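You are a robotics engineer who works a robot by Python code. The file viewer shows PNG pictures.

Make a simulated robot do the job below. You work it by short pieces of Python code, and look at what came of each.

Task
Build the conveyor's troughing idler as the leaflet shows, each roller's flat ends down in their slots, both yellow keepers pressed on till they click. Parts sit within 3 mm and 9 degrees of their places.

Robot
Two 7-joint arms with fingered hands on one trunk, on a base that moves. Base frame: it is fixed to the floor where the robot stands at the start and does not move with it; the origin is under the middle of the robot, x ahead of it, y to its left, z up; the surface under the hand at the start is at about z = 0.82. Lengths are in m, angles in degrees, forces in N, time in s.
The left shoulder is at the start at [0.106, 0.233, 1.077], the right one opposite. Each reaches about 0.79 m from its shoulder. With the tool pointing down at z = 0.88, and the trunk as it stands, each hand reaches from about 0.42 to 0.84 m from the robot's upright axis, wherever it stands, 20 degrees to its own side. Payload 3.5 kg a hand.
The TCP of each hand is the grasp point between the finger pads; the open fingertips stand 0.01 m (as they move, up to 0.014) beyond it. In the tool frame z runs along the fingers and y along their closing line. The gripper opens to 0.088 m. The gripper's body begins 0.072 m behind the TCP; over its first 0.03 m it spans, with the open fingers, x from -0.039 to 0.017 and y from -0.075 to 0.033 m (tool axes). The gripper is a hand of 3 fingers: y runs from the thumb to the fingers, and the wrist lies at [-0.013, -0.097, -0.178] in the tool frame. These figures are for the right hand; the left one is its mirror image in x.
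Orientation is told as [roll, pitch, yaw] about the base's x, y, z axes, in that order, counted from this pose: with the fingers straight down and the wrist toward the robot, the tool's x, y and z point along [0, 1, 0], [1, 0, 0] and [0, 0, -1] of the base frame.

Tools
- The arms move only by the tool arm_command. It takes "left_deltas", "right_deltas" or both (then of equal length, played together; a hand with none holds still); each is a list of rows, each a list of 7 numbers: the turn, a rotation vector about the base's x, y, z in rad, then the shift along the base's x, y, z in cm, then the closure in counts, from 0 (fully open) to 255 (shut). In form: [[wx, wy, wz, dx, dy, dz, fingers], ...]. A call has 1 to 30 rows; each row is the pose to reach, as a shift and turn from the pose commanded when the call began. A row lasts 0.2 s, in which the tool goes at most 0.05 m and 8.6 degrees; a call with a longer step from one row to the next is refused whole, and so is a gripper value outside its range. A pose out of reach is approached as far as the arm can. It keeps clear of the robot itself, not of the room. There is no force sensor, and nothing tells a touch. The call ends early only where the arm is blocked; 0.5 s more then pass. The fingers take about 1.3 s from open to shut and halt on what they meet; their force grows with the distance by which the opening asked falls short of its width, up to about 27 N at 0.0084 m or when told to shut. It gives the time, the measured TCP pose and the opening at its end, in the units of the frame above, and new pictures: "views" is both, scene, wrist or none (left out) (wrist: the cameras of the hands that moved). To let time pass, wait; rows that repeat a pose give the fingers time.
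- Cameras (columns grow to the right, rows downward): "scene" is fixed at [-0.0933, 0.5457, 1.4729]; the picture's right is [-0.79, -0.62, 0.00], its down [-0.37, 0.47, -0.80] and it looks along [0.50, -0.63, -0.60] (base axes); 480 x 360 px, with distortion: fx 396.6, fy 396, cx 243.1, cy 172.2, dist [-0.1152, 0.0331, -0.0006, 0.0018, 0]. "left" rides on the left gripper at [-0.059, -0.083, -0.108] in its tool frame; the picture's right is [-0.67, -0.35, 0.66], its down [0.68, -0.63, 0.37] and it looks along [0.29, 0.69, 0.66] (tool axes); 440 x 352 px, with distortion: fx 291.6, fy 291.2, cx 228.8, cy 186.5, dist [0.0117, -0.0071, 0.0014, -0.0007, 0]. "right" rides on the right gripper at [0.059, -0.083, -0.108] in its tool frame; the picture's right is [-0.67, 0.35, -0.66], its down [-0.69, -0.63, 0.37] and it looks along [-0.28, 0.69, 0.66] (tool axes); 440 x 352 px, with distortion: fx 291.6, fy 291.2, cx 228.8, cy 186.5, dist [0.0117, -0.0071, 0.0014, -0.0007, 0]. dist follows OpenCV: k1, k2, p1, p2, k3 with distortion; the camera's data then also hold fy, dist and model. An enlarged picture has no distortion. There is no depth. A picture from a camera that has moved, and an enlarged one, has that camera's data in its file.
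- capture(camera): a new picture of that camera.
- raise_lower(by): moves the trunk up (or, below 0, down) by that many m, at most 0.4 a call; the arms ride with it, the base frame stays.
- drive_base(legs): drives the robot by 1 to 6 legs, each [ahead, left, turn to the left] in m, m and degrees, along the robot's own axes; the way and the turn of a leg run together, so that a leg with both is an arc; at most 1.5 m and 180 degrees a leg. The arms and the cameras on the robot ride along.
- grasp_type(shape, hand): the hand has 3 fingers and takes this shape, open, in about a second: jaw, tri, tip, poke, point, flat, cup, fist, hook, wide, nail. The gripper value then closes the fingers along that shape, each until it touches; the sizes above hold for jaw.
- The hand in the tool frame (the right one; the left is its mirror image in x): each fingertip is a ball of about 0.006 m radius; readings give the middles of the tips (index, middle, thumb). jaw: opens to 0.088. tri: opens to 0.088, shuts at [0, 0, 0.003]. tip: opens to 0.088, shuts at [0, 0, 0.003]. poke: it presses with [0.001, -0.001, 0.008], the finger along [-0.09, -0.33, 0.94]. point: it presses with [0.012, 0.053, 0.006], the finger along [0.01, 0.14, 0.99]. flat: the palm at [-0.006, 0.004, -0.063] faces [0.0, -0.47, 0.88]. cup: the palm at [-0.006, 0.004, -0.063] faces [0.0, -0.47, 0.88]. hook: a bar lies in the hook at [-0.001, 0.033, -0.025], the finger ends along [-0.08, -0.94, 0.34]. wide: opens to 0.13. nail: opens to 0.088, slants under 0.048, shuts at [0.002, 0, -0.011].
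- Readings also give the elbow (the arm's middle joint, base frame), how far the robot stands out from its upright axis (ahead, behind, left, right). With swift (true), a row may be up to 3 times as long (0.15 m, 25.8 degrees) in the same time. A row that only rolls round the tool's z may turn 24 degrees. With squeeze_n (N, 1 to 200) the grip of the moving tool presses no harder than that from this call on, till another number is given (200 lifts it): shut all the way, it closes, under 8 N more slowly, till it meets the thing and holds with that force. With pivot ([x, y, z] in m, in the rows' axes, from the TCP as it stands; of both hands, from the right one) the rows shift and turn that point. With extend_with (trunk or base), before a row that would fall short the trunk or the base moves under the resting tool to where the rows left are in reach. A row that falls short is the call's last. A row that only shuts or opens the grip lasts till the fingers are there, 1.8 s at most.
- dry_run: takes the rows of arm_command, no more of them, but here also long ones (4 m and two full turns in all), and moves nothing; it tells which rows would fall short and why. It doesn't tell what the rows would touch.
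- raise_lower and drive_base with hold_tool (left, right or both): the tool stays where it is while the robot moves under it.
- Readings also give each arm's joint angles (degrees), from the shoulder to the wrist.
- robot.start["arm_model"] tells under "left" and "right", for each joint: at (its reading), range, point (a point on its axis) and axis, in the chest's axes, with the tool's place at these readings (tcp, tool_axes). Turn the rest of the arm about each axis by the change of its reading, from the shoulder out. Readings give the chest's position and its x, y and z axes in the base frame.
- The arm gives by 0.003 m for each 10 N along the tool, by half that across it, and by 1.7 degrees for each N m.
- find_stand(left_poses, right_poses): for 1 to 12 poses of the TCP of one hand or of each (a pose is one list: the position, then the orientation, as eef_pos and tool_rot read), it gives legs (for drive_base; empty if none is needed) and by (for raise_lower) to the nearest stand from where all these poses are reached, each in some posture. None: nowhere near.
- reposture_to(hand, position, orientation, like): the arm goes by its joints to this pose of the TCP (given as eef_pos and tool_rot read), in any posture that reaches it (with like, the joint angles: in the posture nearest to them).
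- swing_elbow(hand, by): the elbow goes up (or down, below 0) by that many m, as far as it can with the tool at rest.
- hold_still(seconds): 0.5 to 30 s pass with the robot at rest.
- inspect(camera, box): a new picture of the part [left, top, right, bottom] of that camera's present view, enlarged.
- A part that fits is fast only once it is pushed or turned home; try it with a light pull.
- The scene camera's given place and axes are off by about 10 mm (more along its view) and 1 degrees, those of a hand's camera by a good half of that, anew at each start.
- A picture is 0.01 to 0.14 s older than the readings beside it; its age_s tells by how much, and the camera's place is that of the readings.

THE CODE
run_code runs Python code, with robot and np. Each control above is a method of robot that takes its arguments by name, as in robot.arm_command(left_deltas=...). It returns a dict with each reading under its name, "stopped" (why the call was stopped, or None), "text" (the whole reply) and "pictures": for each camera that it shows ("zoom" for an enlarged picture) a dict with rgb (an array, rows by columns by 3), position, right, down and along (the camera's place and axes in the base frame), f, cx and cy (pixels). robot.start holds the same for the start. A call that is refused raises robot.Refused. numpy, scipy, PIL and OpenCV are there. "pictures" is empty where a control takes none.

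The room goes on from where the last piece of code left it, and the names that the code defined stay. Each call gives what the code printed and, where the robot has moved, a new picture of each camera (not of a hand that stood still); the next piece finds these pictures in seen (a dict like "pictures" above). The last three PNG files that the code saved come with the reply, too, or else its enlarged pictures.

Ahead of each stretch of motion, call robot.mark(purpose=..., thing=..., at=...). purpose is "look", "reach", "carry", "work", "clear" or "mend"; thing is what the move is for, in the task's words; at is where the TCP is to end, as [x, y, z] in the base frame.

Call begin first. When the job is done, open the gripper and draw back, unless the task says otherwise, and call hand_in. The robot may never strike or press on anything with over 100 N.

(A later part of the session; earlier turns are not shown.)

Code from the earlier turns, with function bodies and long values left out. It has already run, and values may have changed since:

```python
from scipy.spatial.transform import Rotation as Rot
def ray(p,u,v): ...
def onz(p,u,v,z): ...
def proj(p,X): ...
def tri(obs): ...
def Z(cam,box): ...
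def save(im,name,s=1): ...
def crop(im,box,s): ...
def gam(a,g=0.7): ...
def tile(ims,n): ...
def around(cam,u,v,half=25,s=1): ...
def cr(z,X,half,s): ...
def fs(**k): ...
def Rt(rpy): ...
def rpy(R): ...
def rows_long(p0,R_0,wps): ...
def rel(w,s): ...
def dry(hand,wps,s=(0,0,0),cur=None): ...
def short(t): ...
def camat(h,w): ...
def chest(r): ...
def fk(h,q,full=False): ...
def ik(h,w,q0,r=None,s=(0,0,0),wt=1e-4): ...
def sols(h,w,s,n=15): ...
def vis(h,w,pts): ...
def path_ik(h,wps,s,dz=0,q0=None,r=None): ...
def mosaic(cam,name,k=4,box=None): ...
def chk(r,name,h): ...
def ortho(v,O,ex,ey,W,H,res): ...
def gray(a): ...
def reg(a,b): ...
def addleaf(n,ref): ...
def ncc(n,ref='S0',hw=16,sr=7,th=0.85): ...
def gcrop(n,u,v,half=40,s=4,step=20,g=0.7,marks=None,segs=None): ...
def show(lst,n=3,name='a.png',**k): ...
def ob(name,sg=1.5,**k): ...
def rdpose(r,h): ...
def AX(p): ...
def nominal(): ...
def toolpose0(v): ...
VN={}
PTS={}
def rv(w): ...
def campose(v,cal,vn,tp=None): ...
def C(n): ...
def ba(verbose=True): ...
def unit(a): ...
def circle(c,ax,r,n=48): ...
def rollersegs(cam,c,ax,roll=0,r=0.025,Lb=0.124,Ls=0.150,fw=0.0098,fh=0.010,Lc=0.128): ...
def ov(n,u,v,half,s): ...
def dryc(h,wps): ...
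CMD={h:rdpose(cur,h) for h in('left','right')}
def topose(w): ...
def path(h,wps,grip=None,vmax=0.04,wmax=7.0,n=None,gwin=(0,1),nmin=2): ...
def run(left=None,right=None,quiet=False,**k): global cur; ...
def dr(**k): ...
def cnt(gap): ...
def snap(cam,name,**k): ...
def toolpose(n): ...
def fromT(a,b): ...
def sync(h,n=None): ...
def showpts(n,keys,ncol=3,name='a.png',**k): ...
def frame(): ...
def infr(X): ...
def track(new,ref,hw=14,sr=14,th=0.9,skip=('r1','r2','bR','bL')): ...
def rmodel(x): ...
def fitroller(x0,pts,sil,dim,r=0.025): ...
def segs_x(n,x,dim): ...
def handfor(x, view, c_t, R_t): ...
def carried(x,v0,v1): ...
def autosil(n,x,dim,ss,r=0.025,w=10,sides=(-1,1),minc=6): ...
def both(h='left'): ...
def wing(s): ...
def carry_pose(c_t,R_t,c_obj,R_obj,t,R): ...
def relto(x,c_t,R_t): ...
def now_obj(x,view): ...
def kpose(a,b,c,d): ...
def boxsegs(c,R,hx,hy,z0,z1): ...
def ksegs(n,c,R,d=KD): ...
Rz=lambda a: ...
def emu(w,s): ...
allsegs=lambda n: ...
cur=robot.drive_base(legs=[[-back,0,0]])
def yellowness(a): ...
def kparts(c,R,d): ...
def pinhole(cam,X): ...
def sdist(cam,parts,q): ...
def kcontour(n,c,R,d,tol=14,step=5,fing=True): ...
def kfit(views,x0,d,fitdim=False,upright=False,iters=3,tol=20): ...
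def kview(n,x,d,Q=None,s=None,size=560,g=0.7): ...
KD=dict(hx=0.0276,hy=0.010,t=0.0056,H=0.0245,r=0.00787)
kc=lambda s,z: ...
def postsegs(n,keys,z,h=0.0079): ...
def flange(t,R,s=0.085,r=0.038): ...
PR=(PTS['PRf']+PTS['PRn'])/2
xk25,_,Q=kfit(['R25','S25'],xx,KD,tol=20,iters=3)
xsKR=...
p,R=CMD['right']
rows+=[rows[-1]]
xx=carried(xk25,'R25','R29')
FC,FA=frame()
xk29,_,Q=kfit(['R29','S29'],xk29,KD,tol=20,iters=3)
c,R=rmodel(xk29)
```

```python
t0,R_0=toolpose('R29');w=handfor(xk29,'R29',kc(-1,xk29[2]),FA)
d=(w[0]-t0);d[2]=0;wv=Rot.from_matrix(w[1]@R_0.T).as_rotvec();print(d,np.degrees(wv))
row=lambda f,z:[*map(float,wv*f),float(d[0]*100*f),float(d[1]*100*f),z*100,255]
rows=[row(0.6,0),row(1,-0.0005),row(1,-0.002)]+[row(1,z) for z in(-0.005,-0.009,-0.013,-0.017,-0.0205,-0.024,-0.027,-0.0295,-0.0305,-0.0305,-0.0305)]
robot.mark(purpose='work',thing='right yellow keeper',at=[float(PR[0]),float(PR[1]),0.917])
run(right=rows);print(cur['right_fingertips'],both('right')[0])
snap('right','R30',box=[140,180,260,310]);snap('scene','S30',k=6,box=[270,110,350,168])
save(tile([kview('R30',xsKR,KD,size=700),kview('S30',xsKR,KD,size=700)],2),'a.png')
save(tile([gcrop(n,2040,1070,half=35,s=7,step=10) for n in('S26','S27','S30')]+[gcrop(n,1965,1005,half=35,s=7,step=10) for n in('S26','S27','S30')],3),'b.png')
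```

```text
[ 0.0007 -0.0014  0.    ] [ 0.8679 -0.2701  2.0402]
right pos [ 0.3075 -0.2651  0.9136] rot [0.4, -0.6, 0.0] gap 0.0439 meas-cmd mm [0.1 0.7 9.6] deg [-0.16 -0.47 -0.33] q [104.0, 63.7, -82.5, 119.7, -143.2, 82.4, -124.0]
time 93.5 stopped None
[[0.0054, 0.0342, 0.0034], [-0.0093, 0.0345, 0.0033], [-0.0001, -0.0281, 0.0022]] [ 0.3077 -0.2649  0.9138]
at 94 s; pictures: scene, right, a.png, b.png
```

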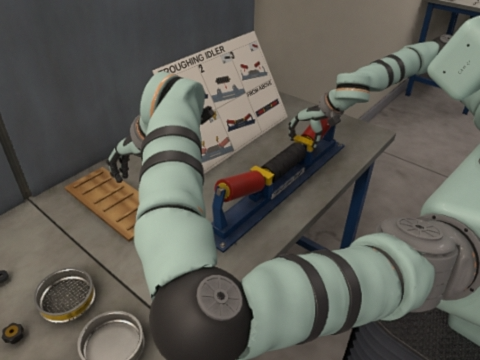

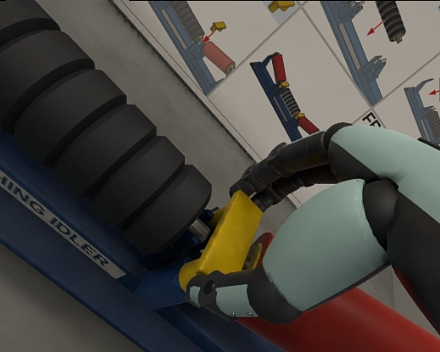

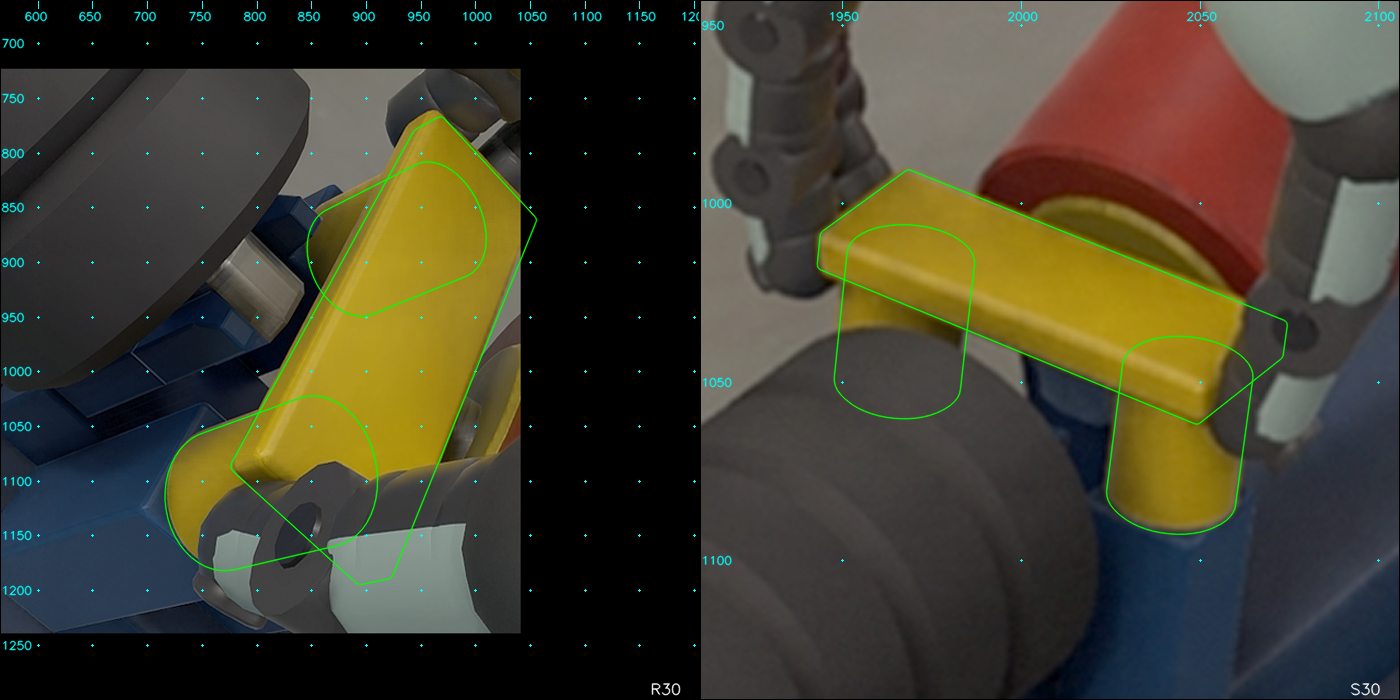

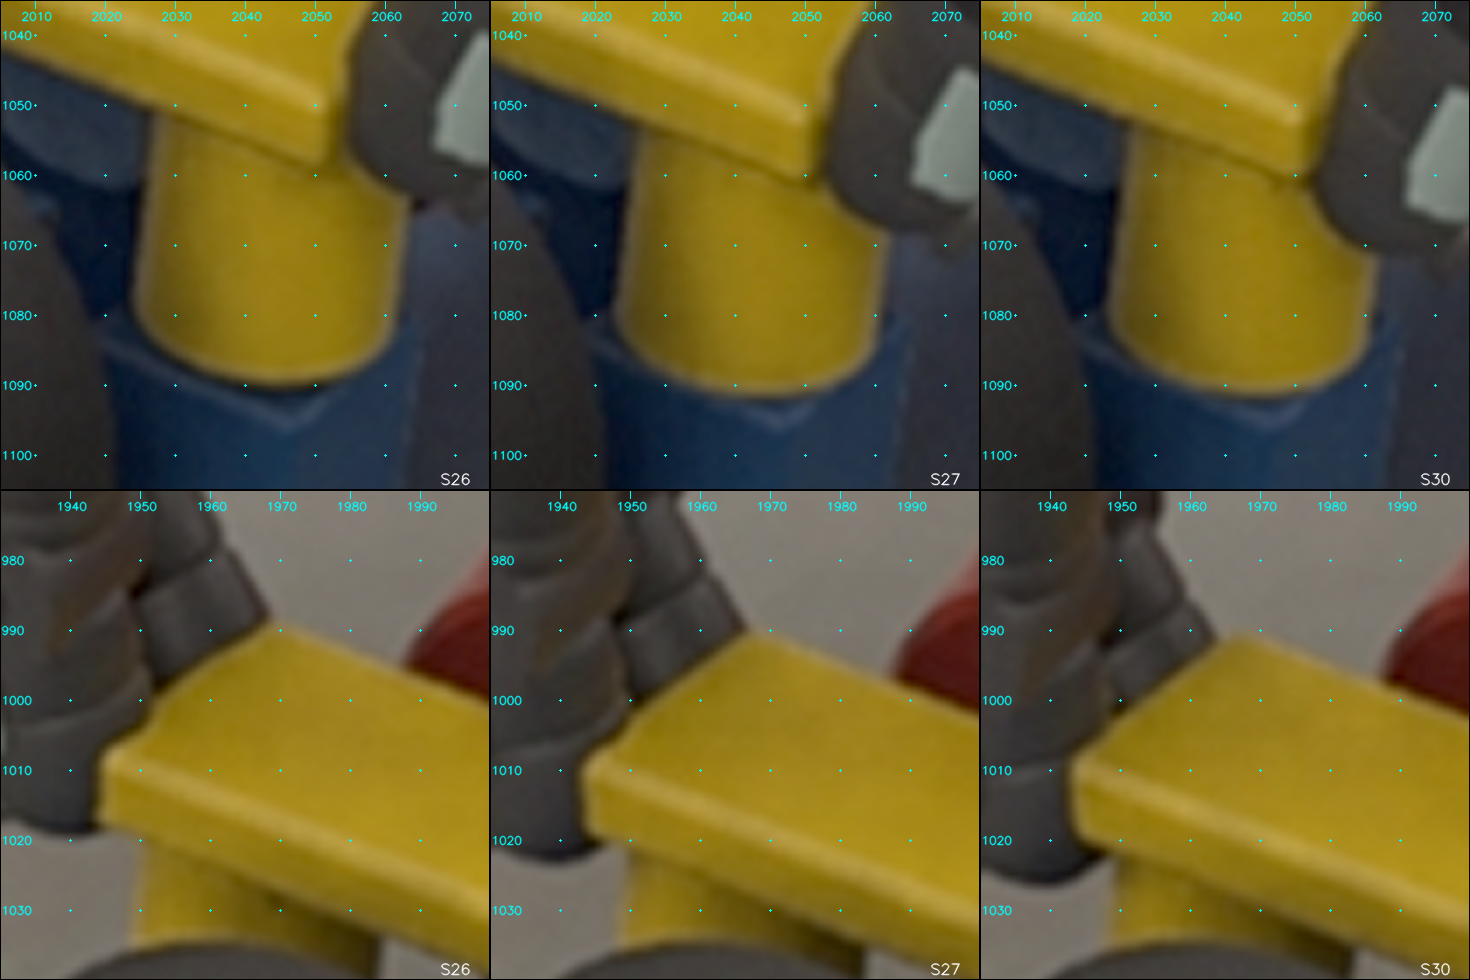

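```python
p,R=CMD['right'];print(p)
zs=[0.907,0.9105,0.9135,0.9158,0.9172,0.9182,0.9182,0.9182]
run(right=[[0,0,0,0,0,float((z-p[2])*100),255] for z in zs]);print(cur['right_fingertips'],both('right')[0])
snap('right','R31',box=[140,180,260,310]);snap('scene','S31',k=6,box=[270,110,350,168])
save(tile([gcrop(n,2040,1070,half=35,s=7,step=10) for n in('S26','S30','S31')]+[gcrop(n,1965,1005,half=35,s=7,step=10) for n in('S26','S30','S31')],3),'b.png')
save(tile([gcrop(n,760,1100,half=90,s=2.5) for n in('R29','R30','R31')]+[gcrop(n,950,810,half=90,s=2.5) for n in('R29','R30','R31')],3),'a.png')
```

```text
[ 0.3074 -0.2658  0.904 ]
right pos [ 0.3063 -0.2668  0.92  ] rot [0.3, 0.2, 0.0] gap 0.0416 meas-cmd mm [-1.1 -1.   1.8] deg [-0.27  0.33 -0.33] q [104.9, 64.3, -82.2, 119.8, -141.4, 83.0, -125.1]
time 95.2 stopped None
[[0.0046, 0.0318, 0.0034], [-0.009, 0.0311, 0.0027], [0.0, -0.0274, 0.0013]] [ 0.3061 -0.2674  0.9197]
at 95 s; pictures: scene, right, b.png, a.png
```

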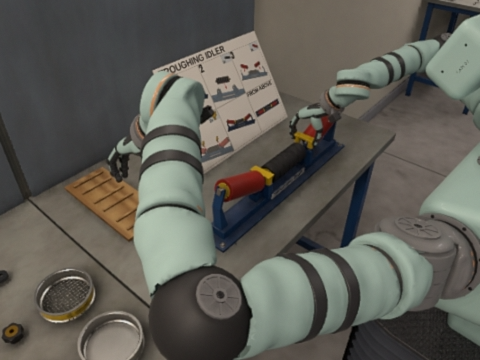

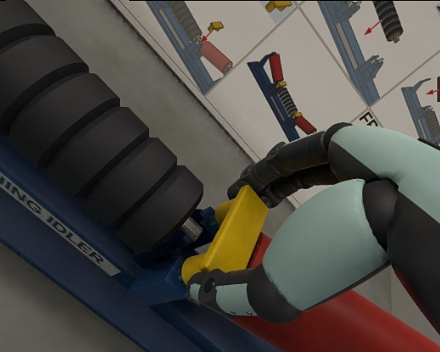

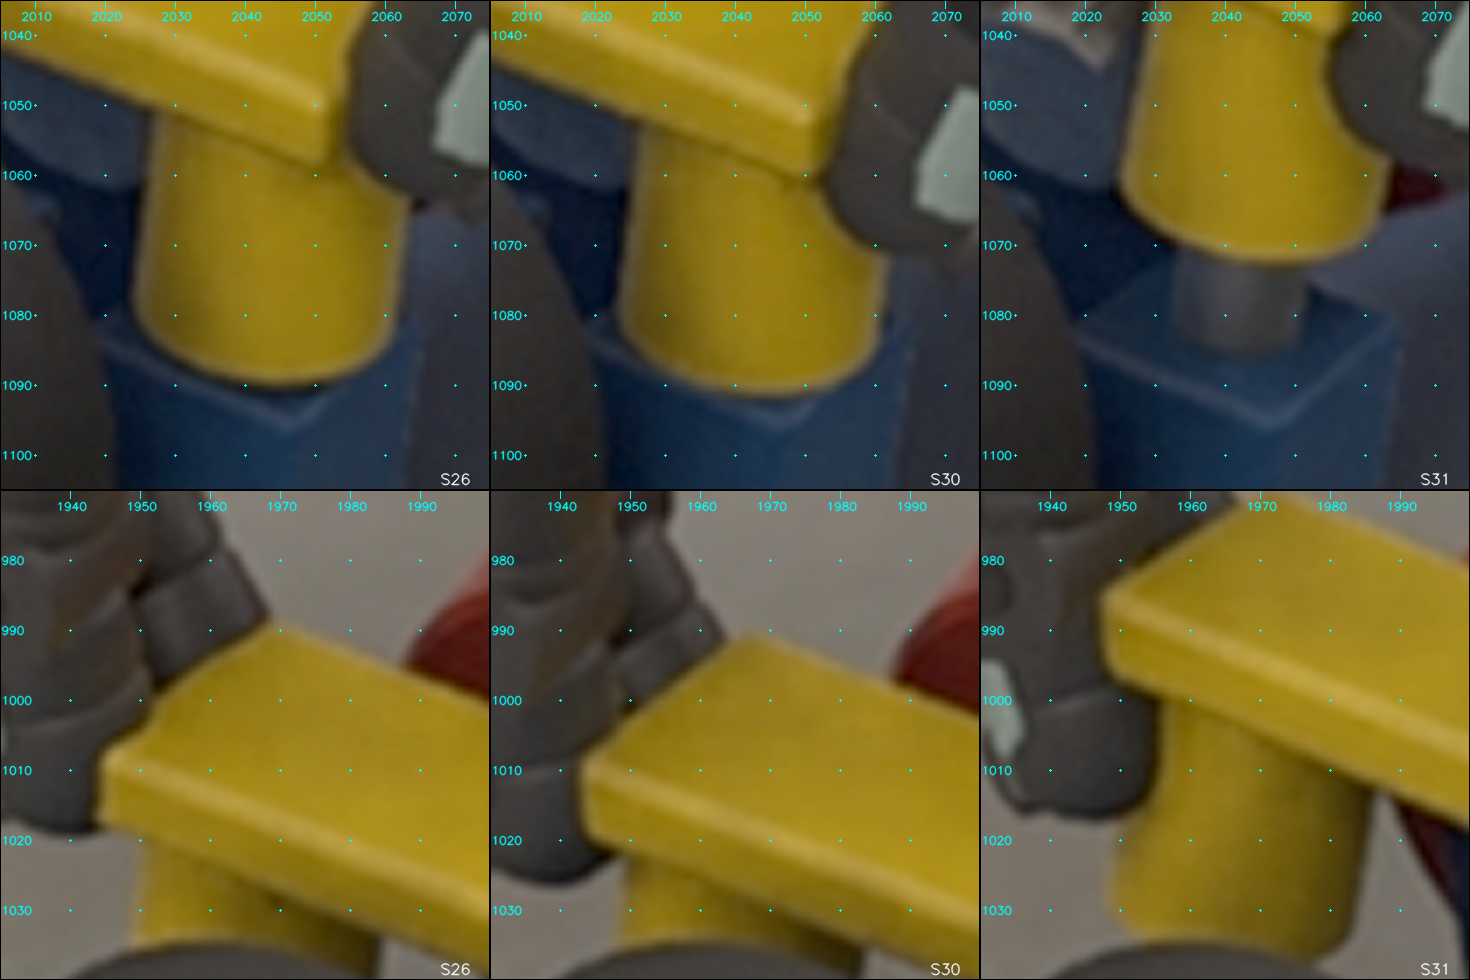

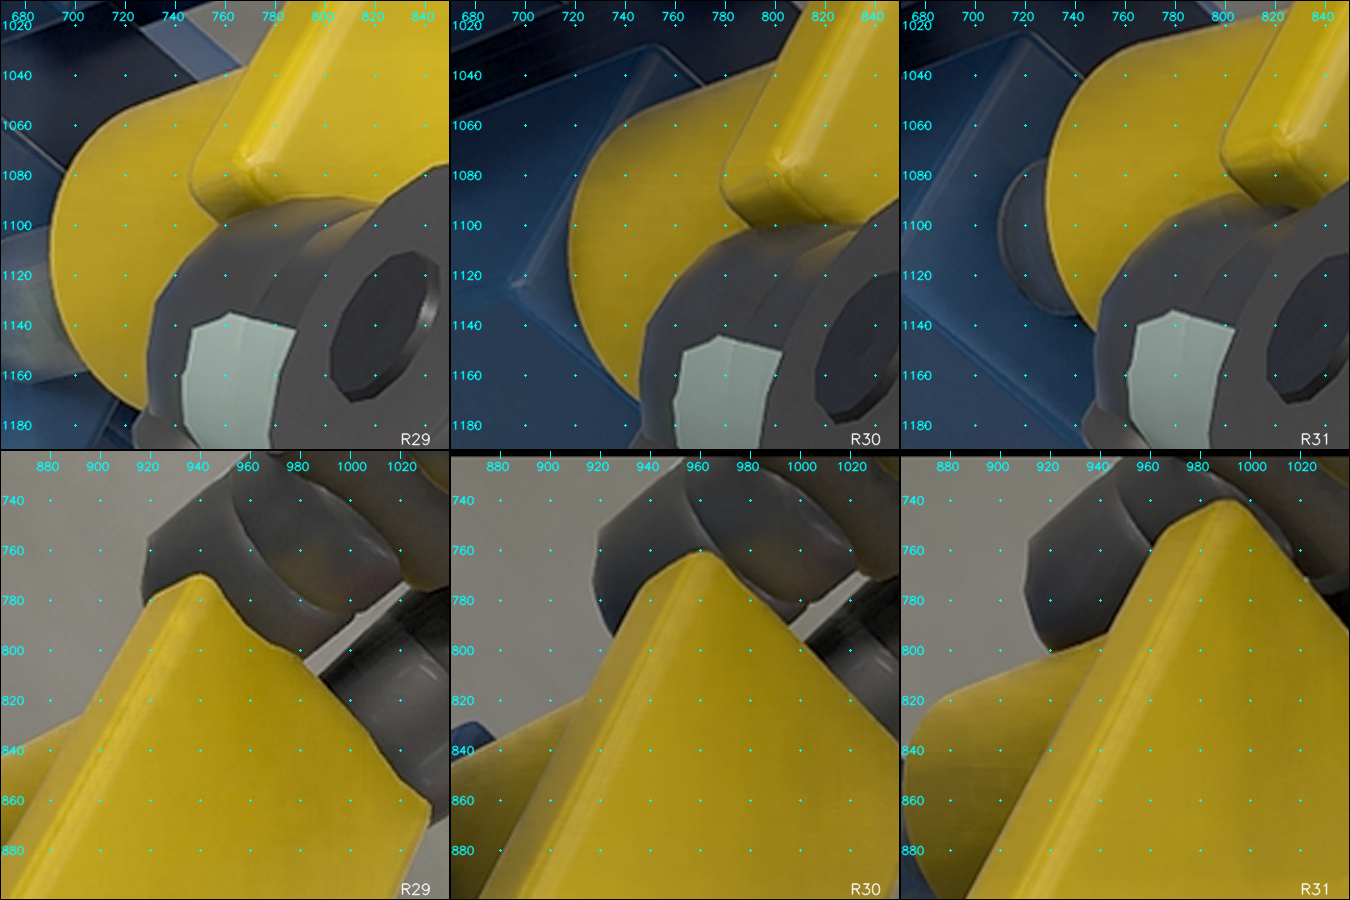

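```python
snap('right','R31',box=[110,160,290,330])
showpts('R31',['CRf','CRn'],ncol=4,half=30,s=6,name='b.png',g=0.6,step=10)
xk31,_,Q=kfit(['R31','S31'],np.r_[kc(-1,0.9275),0,np.radians(-2),0],KD,tol=40,iters=4)
save(tile([kview(n,xk31,KD,Q,size=800) for n in Q],2),'a.png')
c,R=rmodel(xk31);print('socket mouths',[infr(c+R@[s*0.02,0,-KD['H']]) for s in(1,-1)],'tcp',infr(toolpose('R31')[0]))
```

```text
CRf [813.4 851.7]
CRn [749.7 952.7]
n {'R31': 67, 'S31': 24} med res 0.098 centre [ -0.6 -94.1 927. ] rot [ 4.58 -2.14  1.34] 
socket mouths [array([ 20.2, -91.7, 903.4]), array([-19.7, -92.6, 901.8])] tcp [ -4.9 -91.9 919.7]
at 95 s; pictures: b.png, a.png
```

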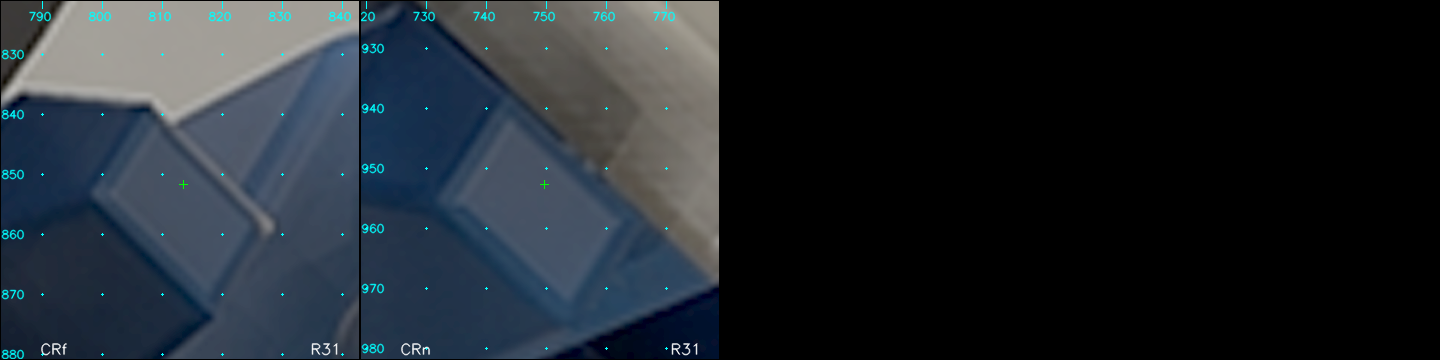

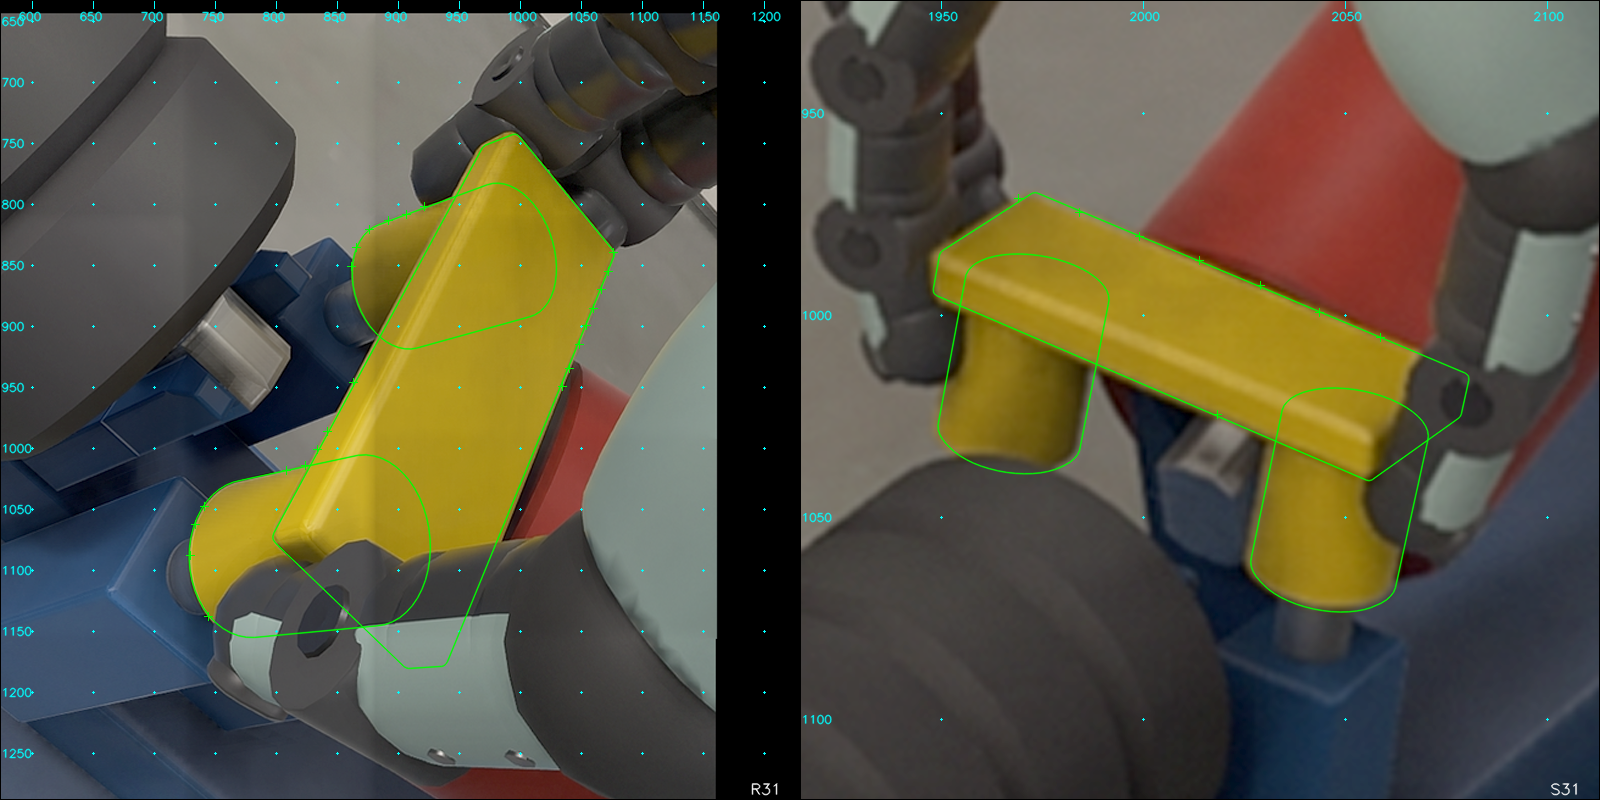

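```python
ob('CRf',R31=(813.5,855.5));ob('CRn',R31=(749,957));ba(False);FC,FA=frame()
xk31,_,Q=kfit(['R31','S31'],xk31,KD,tol=20,iters=3)
t0,R_0=toolpose('R31');w=handfor(xk31,'R31',kc(-1,0.9355),FA)
d=(w[0]-t0);wv=Rot.from_matrix(w[1]@R_0.T).as_rotvec();print(d,np.degrees(wv))
robot.mark(purpose='mend',thing='right yellow keeper',at=[float(a) for a in w[0]])
rows=[[*map(float,wv*f),float(d[0]*100*f),float(d[1]*100*f),float(d[2]*100*g),255] for f,g in[(0.3,0.15),(0.65,0.45),(0.9,0.8),(1,1),(1,1),(1,1)]]
run(right=rows);print(cur['right_fingertips'])
snap('right','R32',box=[110,160,290,330]);snap('scene','S32',k=6,box=[270,110,350,168])
showpts('R32',['CRf','CRn'],ncol=4,half=30,s=6,name='b.png',g=0.6,step=10)
xx=carried(xk31,'R31','R32');print(infr(xx[:3]),np.degrees(xx[3:]))
xk32,_,Q=kfit(['R32','S32'],xx,KD,tol=40,iters=4)
save(tile([kview(n,xk32,KD,Q,size=800) for n in Q],2),'a.png')
```

```text
scene [12.1 -1.4  7. ] [-0.06  0.69 -0.14] sd [1.3 1.6 0.9] [0.09 0.07 0.05]
left [8.3 9.9 9.5] [-0.28  0.66  0.31] sd [0.4 0.4 0.4] [0.08 0.08 0.07]
right [ 2.  -1.   1.5] [ 0.12  0.53 -0.16] sd [0.4 0.4 0.4] [0.05 0.05 0.05]
n {'R31': 67, 'S31': 24} med res 0.088 centre [ -0.4 -93.8 927.3] rot [ 4.55 -2.04  1.28] 
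[0.0002 0.0013 0.0082] [-4.4838  2.1746 -1.2832]
right pos [ 0.3073 -0.2646  0.9277] rot [-4.1, 1.9, -1.0] gap 0.0417 meas-cmd mm [-0.3 -0.1  1.3] deg [-0.17 -0.11  0.04] q [109.3, 61.4, -84.3, 117.3, -140.0, 88.5, -128.5]
time 96.6 stopped None
[[0.0064, 0.0321, 0.0032], [-0.009, 0.0311, 0.0027], [-0.0015, -0.0249, 0.0015]]
CRf [786.6 869.9]
CRn [721.1 972.1]
[  0.4 -91.2 935. ] [ 0.0635 -0.2941  0.4073]
n {'R32': 95, 'S32': 27} med res 0.036 centre [  0.1 -90.6 936.7] rot [-0.56  0.45  1.79]
at 97 s; pictures: scene, right, b.png, a.png
```

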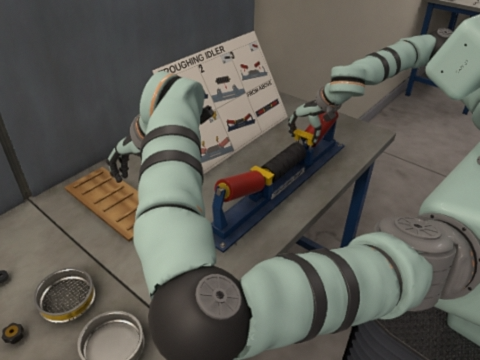

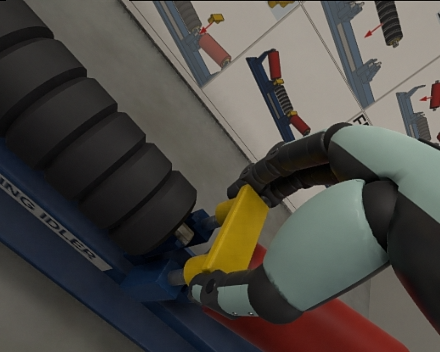

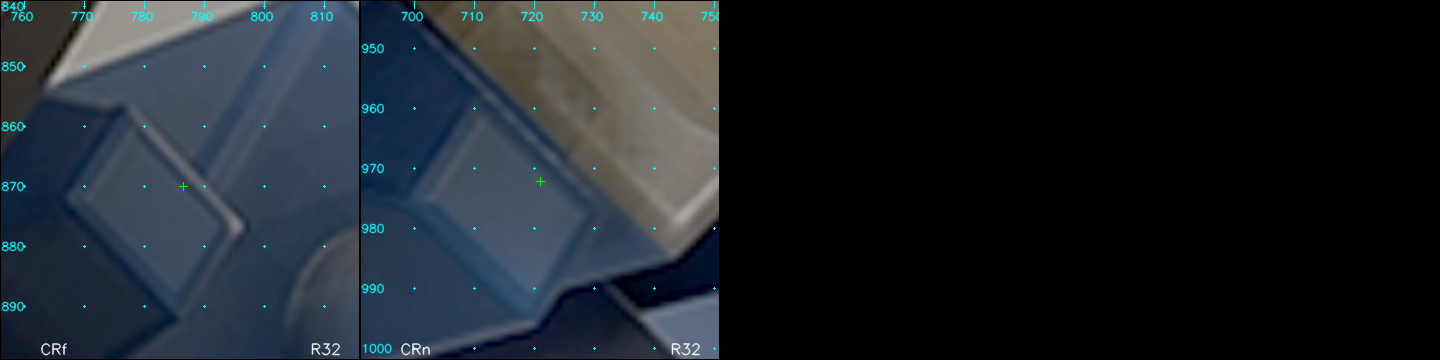

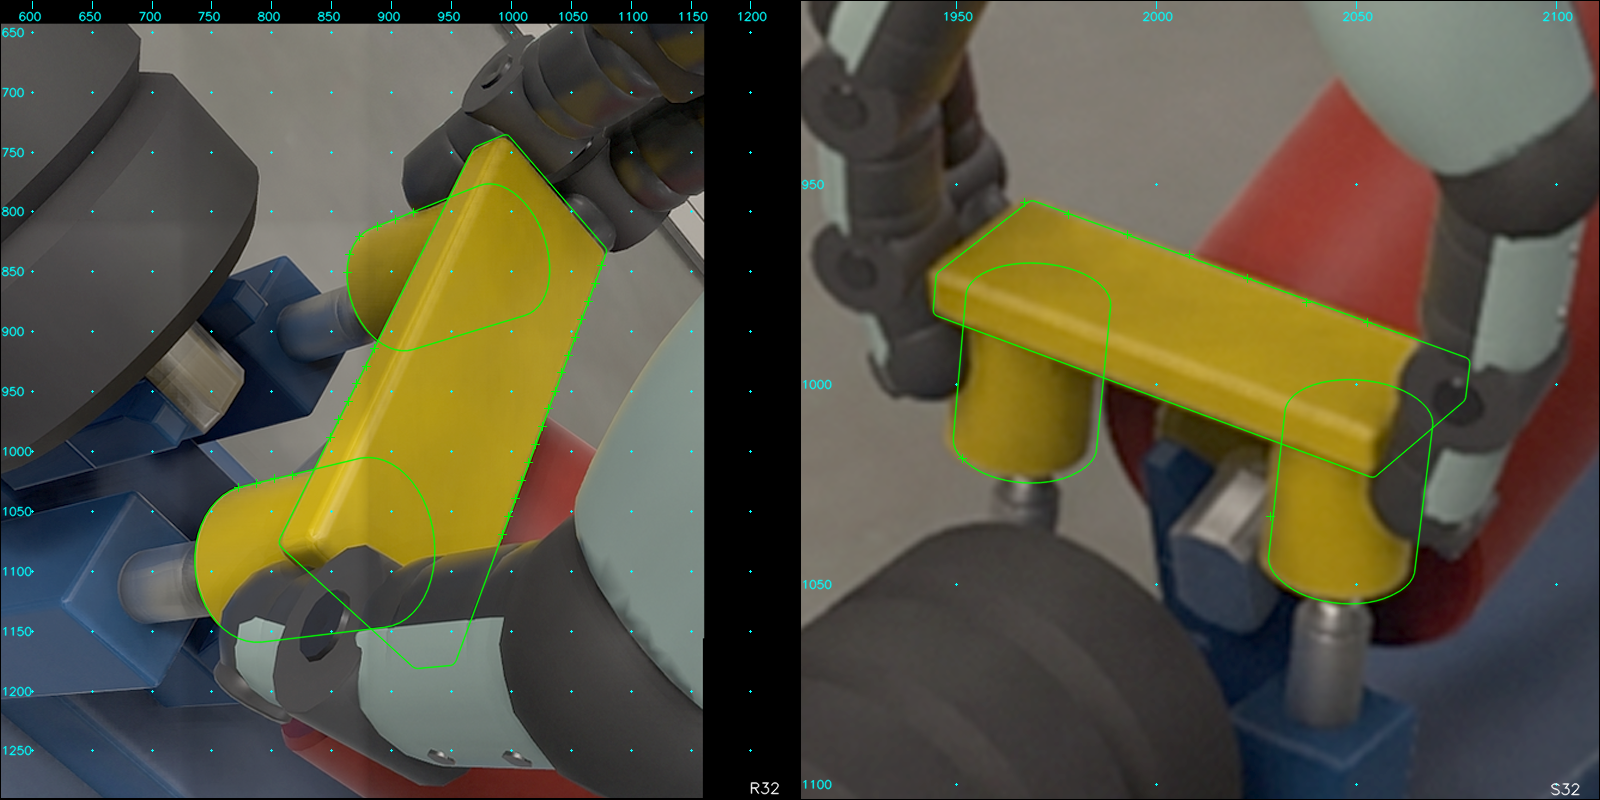

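```python
ob('CRf',R32=(781,874));ob('CRn',R32=(715.5,976.5));ba(False);FC,FA=frame();print((VN['R32'][:3]*1e3).round(1))
_kc=kcontour
def kcontour(n,c,R,d,tol=14,step=5,fing=True): return _kc(n,c,R,d,tol=max(tol,3.5),step=2 if n[0]=='S' else 4,fing=fing)
xk32,_,Q=kfit(['R32','S32'],xk32,KD,tol=30,iters=4)
save(tile([kview(n,xk32,KD,Q,size=800) for n in Q],2),'a.png')
c,R=rmodel(xk32);print('socket mouths',[infr(c+R@[s*0.02,0,-KD['H']]) for s in(1,-1)],'tcp',infr(toolpose('R32')[0]),CMD['right'][0])
```

```text
scene [12.1 -1.4  7. ] [-0.06  0.69 -0.14] sd [1.3 1.6 0.9] [0.09 0.07 0.05]
left [8.3 9.8 9.5] [-0.28  0.66  0.31] sd [0.4 0.4 0.4] [0.08 0.08 0.07]
right [ 2.  -0.9  1.4] [ 0.12  0.52 -0.16] sd [0.4 0.4 0.4] [0.05 0.05 0.05]
[ 0.6 -0.1  0.4]
n {'R32': 119, 'S32': 66} med res 0.066 centre [  1.2 -91.4 936.3] rot [-0.02  0.09  1.92] 
socket mouths [array([ 21.1, -90.7, 911.8]), array([-18.8, -92. , 911.9])] tcp [ -3.3 -89.6 928. ] [ 0.3076 -0.2645  0.9264]
at 97 s; pictures: a.png
```

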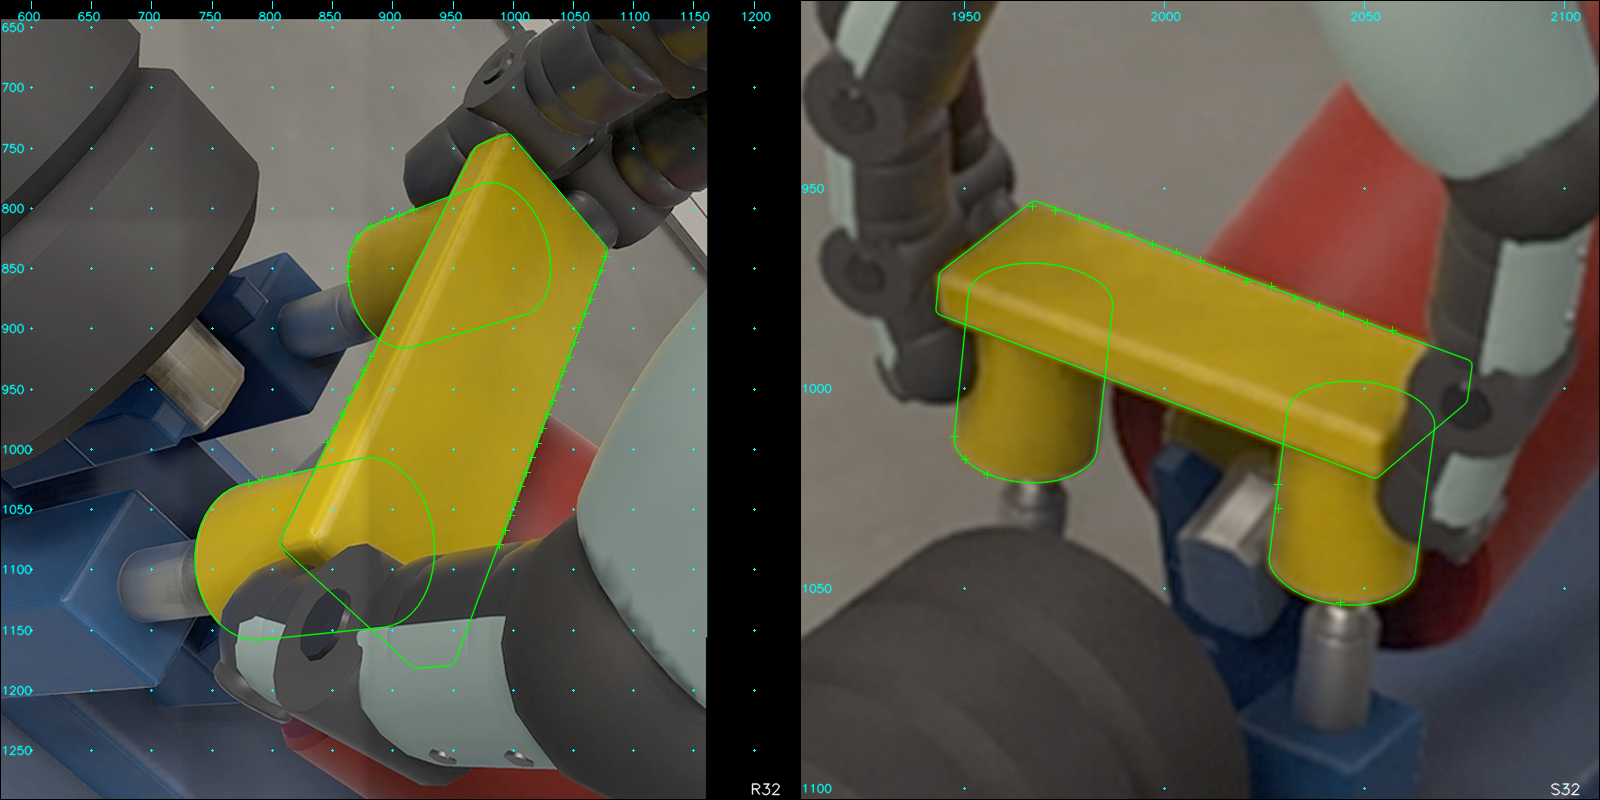

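```python
t0,R_0=toolpose('R32');w=handfor(xk32,'R32',kc(-1,xk32[2])+FA@[0.0003,0,0],FA@Rz(0.3))
d=(w[0]-t0);d[2]=0;wv=Rot.from_matrix(w[1]@R_0.T).as_rotvec();print(d,np.degrees(wv))
row=lambda f,z:[*map(float,wv*f),float(d[0]*100*f),float(d[1]*100*f),z*100,255]
rows=[row(0.6,-0.0003),row(1,-0.001),row(1,-0.003)]+[row(1,z) for z in(-0.006,-0.010,-0.014,-0.018,-0.0215,-0.025,-0.0275,-0.0285,-0.0285,-0.0285)]
robot.mark(purpose='work',thing='right yellow keeper',at=[float(PR[0]),float(PR[1]),0.909])
run(right=rows);print(cur['right_fingertips'],both('right')[0])
snap('right','R33',box=[150,170,280,310]);snap('scene','S33',k=6,box=[270,110,350,168])
save(tile([kview('R33',xsKR,KD,size=700),kview('S33',xsKR,KD,size=700)],2),'a.png')
save(tile([gcrop(n,2040,1070,half=35,s=7,step=10) for n in('S26','S30','S33')]+[gcrop(n,1965,1005,half=35,s=7,step=10) for n in('S26','S30','S33')],3),'b.png')
```

```text
[-0.0008 -0.0005  0.    ] [ 0.017  -0.0924 -1.62  ]
right pos [ 0.3059 -0.2658  0.9045] rot [-4.0, 1.7, -2.3] gap 0.0409 meas-cmd mm [-0.9 -0.8  6.6] deg [-0.1  -0.22  0.35] q [106.9, 60.0, -85.9, 117.3, -143.6, 87.7, -125.0]
time 99.3 stopped None
[[0.005, 0.0305, 0.0033], [-0.0105, 0.0321, 0.0025], [0.0002, -0.0262, 0.0018]] [ 0.3066 -0.2651  0.9043]
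at 99 s; pictures: scene, right, a.png, b.png
```

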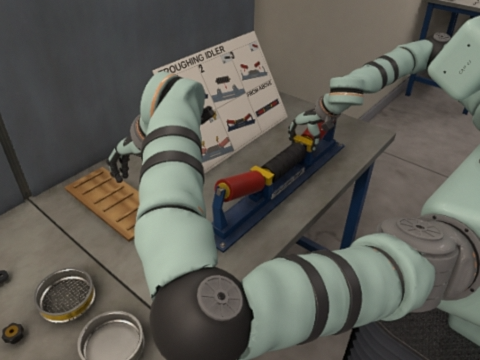

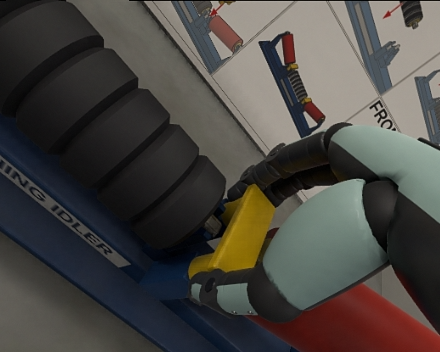

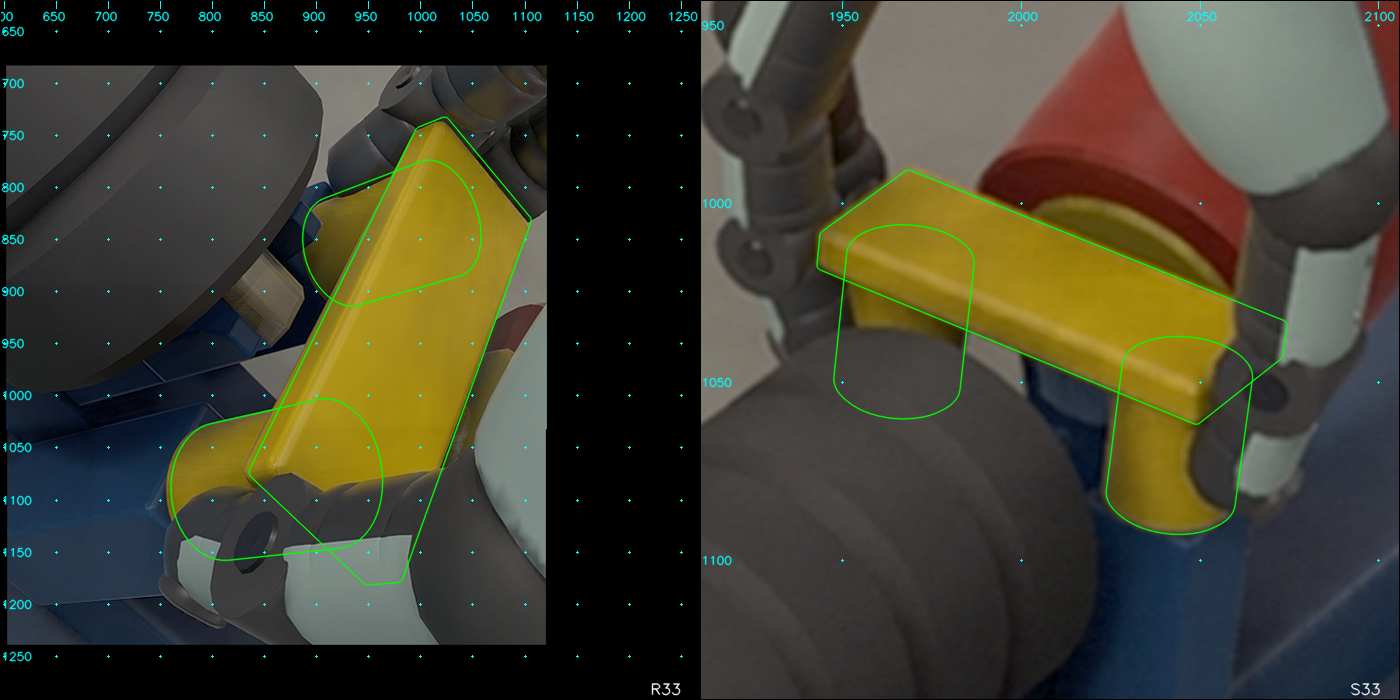

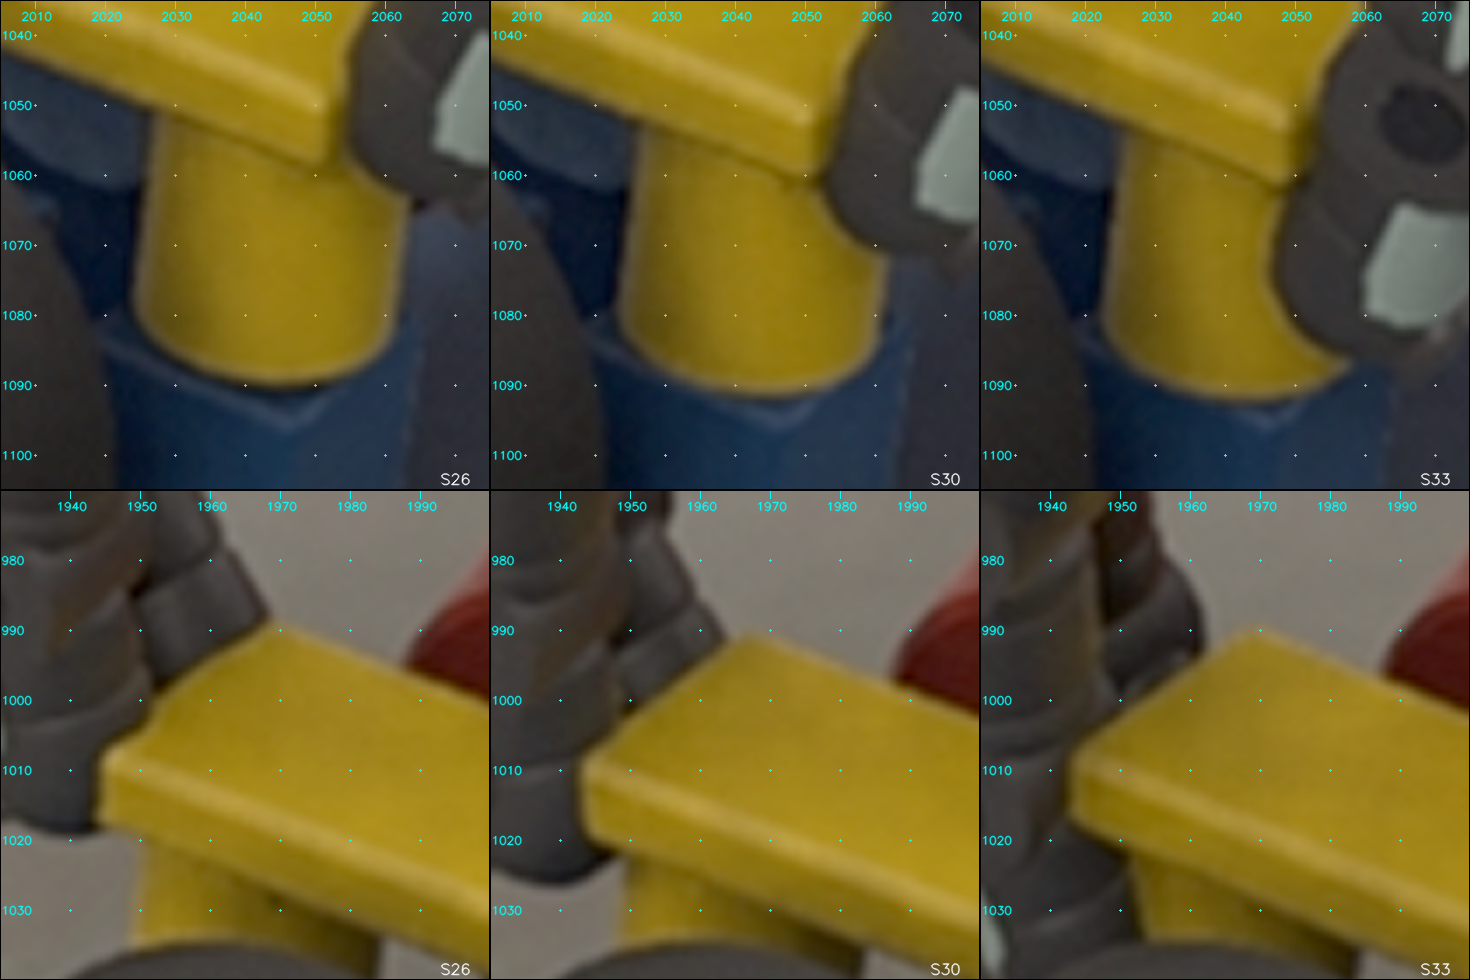

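```python
p,R=CMD['right'];print(p)
zs=[0.9005,0.903,0.9048,0.9058,0.9058,0.9058]
run(right=[[0,0,0,0,0,float((z-p[2])*100),255] for z in zs]);print(cur['right_fingertips'],both('right')[0])
snap('right','R34',box=[150,170,280,310]);snap('scene','S34',k=6,box=[270,110,350,168])
save(tile([gcrop(n,2040,1070,half=35,s=7,step=10) for n in('S30','S33','S34')]+[gcrop(n,1965,1005,half=35,s=7,step=10) for n in('S30','S33','S34')],3),'b.png')
save(tile([gcrop(n,800,1080,half=90,s=2.5) for n in('R32','R33','R34')]+[gcrop(n,960,800,half=90,s=2.5) for n in('R32','R33','R34')],3),'a.png')
```

```text
[ 0.3068 -0.265   0.8979]
right pos [ 0.3068 -0.2661  0.9073] rot [-4.2, 2.2, -2.3] gap 0.0411 meas-cmd mm [ 0.  -1.1  1.5] deg [-0.27  0.29  0.36] q [107.5, 60.4, -85.8, 117.8, -142.8, 88.2, -125.4]
time 100.7 stopped None
[[0.0051, 0.0313, 0.0031], [-0.0105, 0.0321, 0.0025], [0.0002, -0.0262, 0.0018]] [ 0.3062 -0.2657  0.9072]
at 101 s; pictures: scene, b.png, a.png
```

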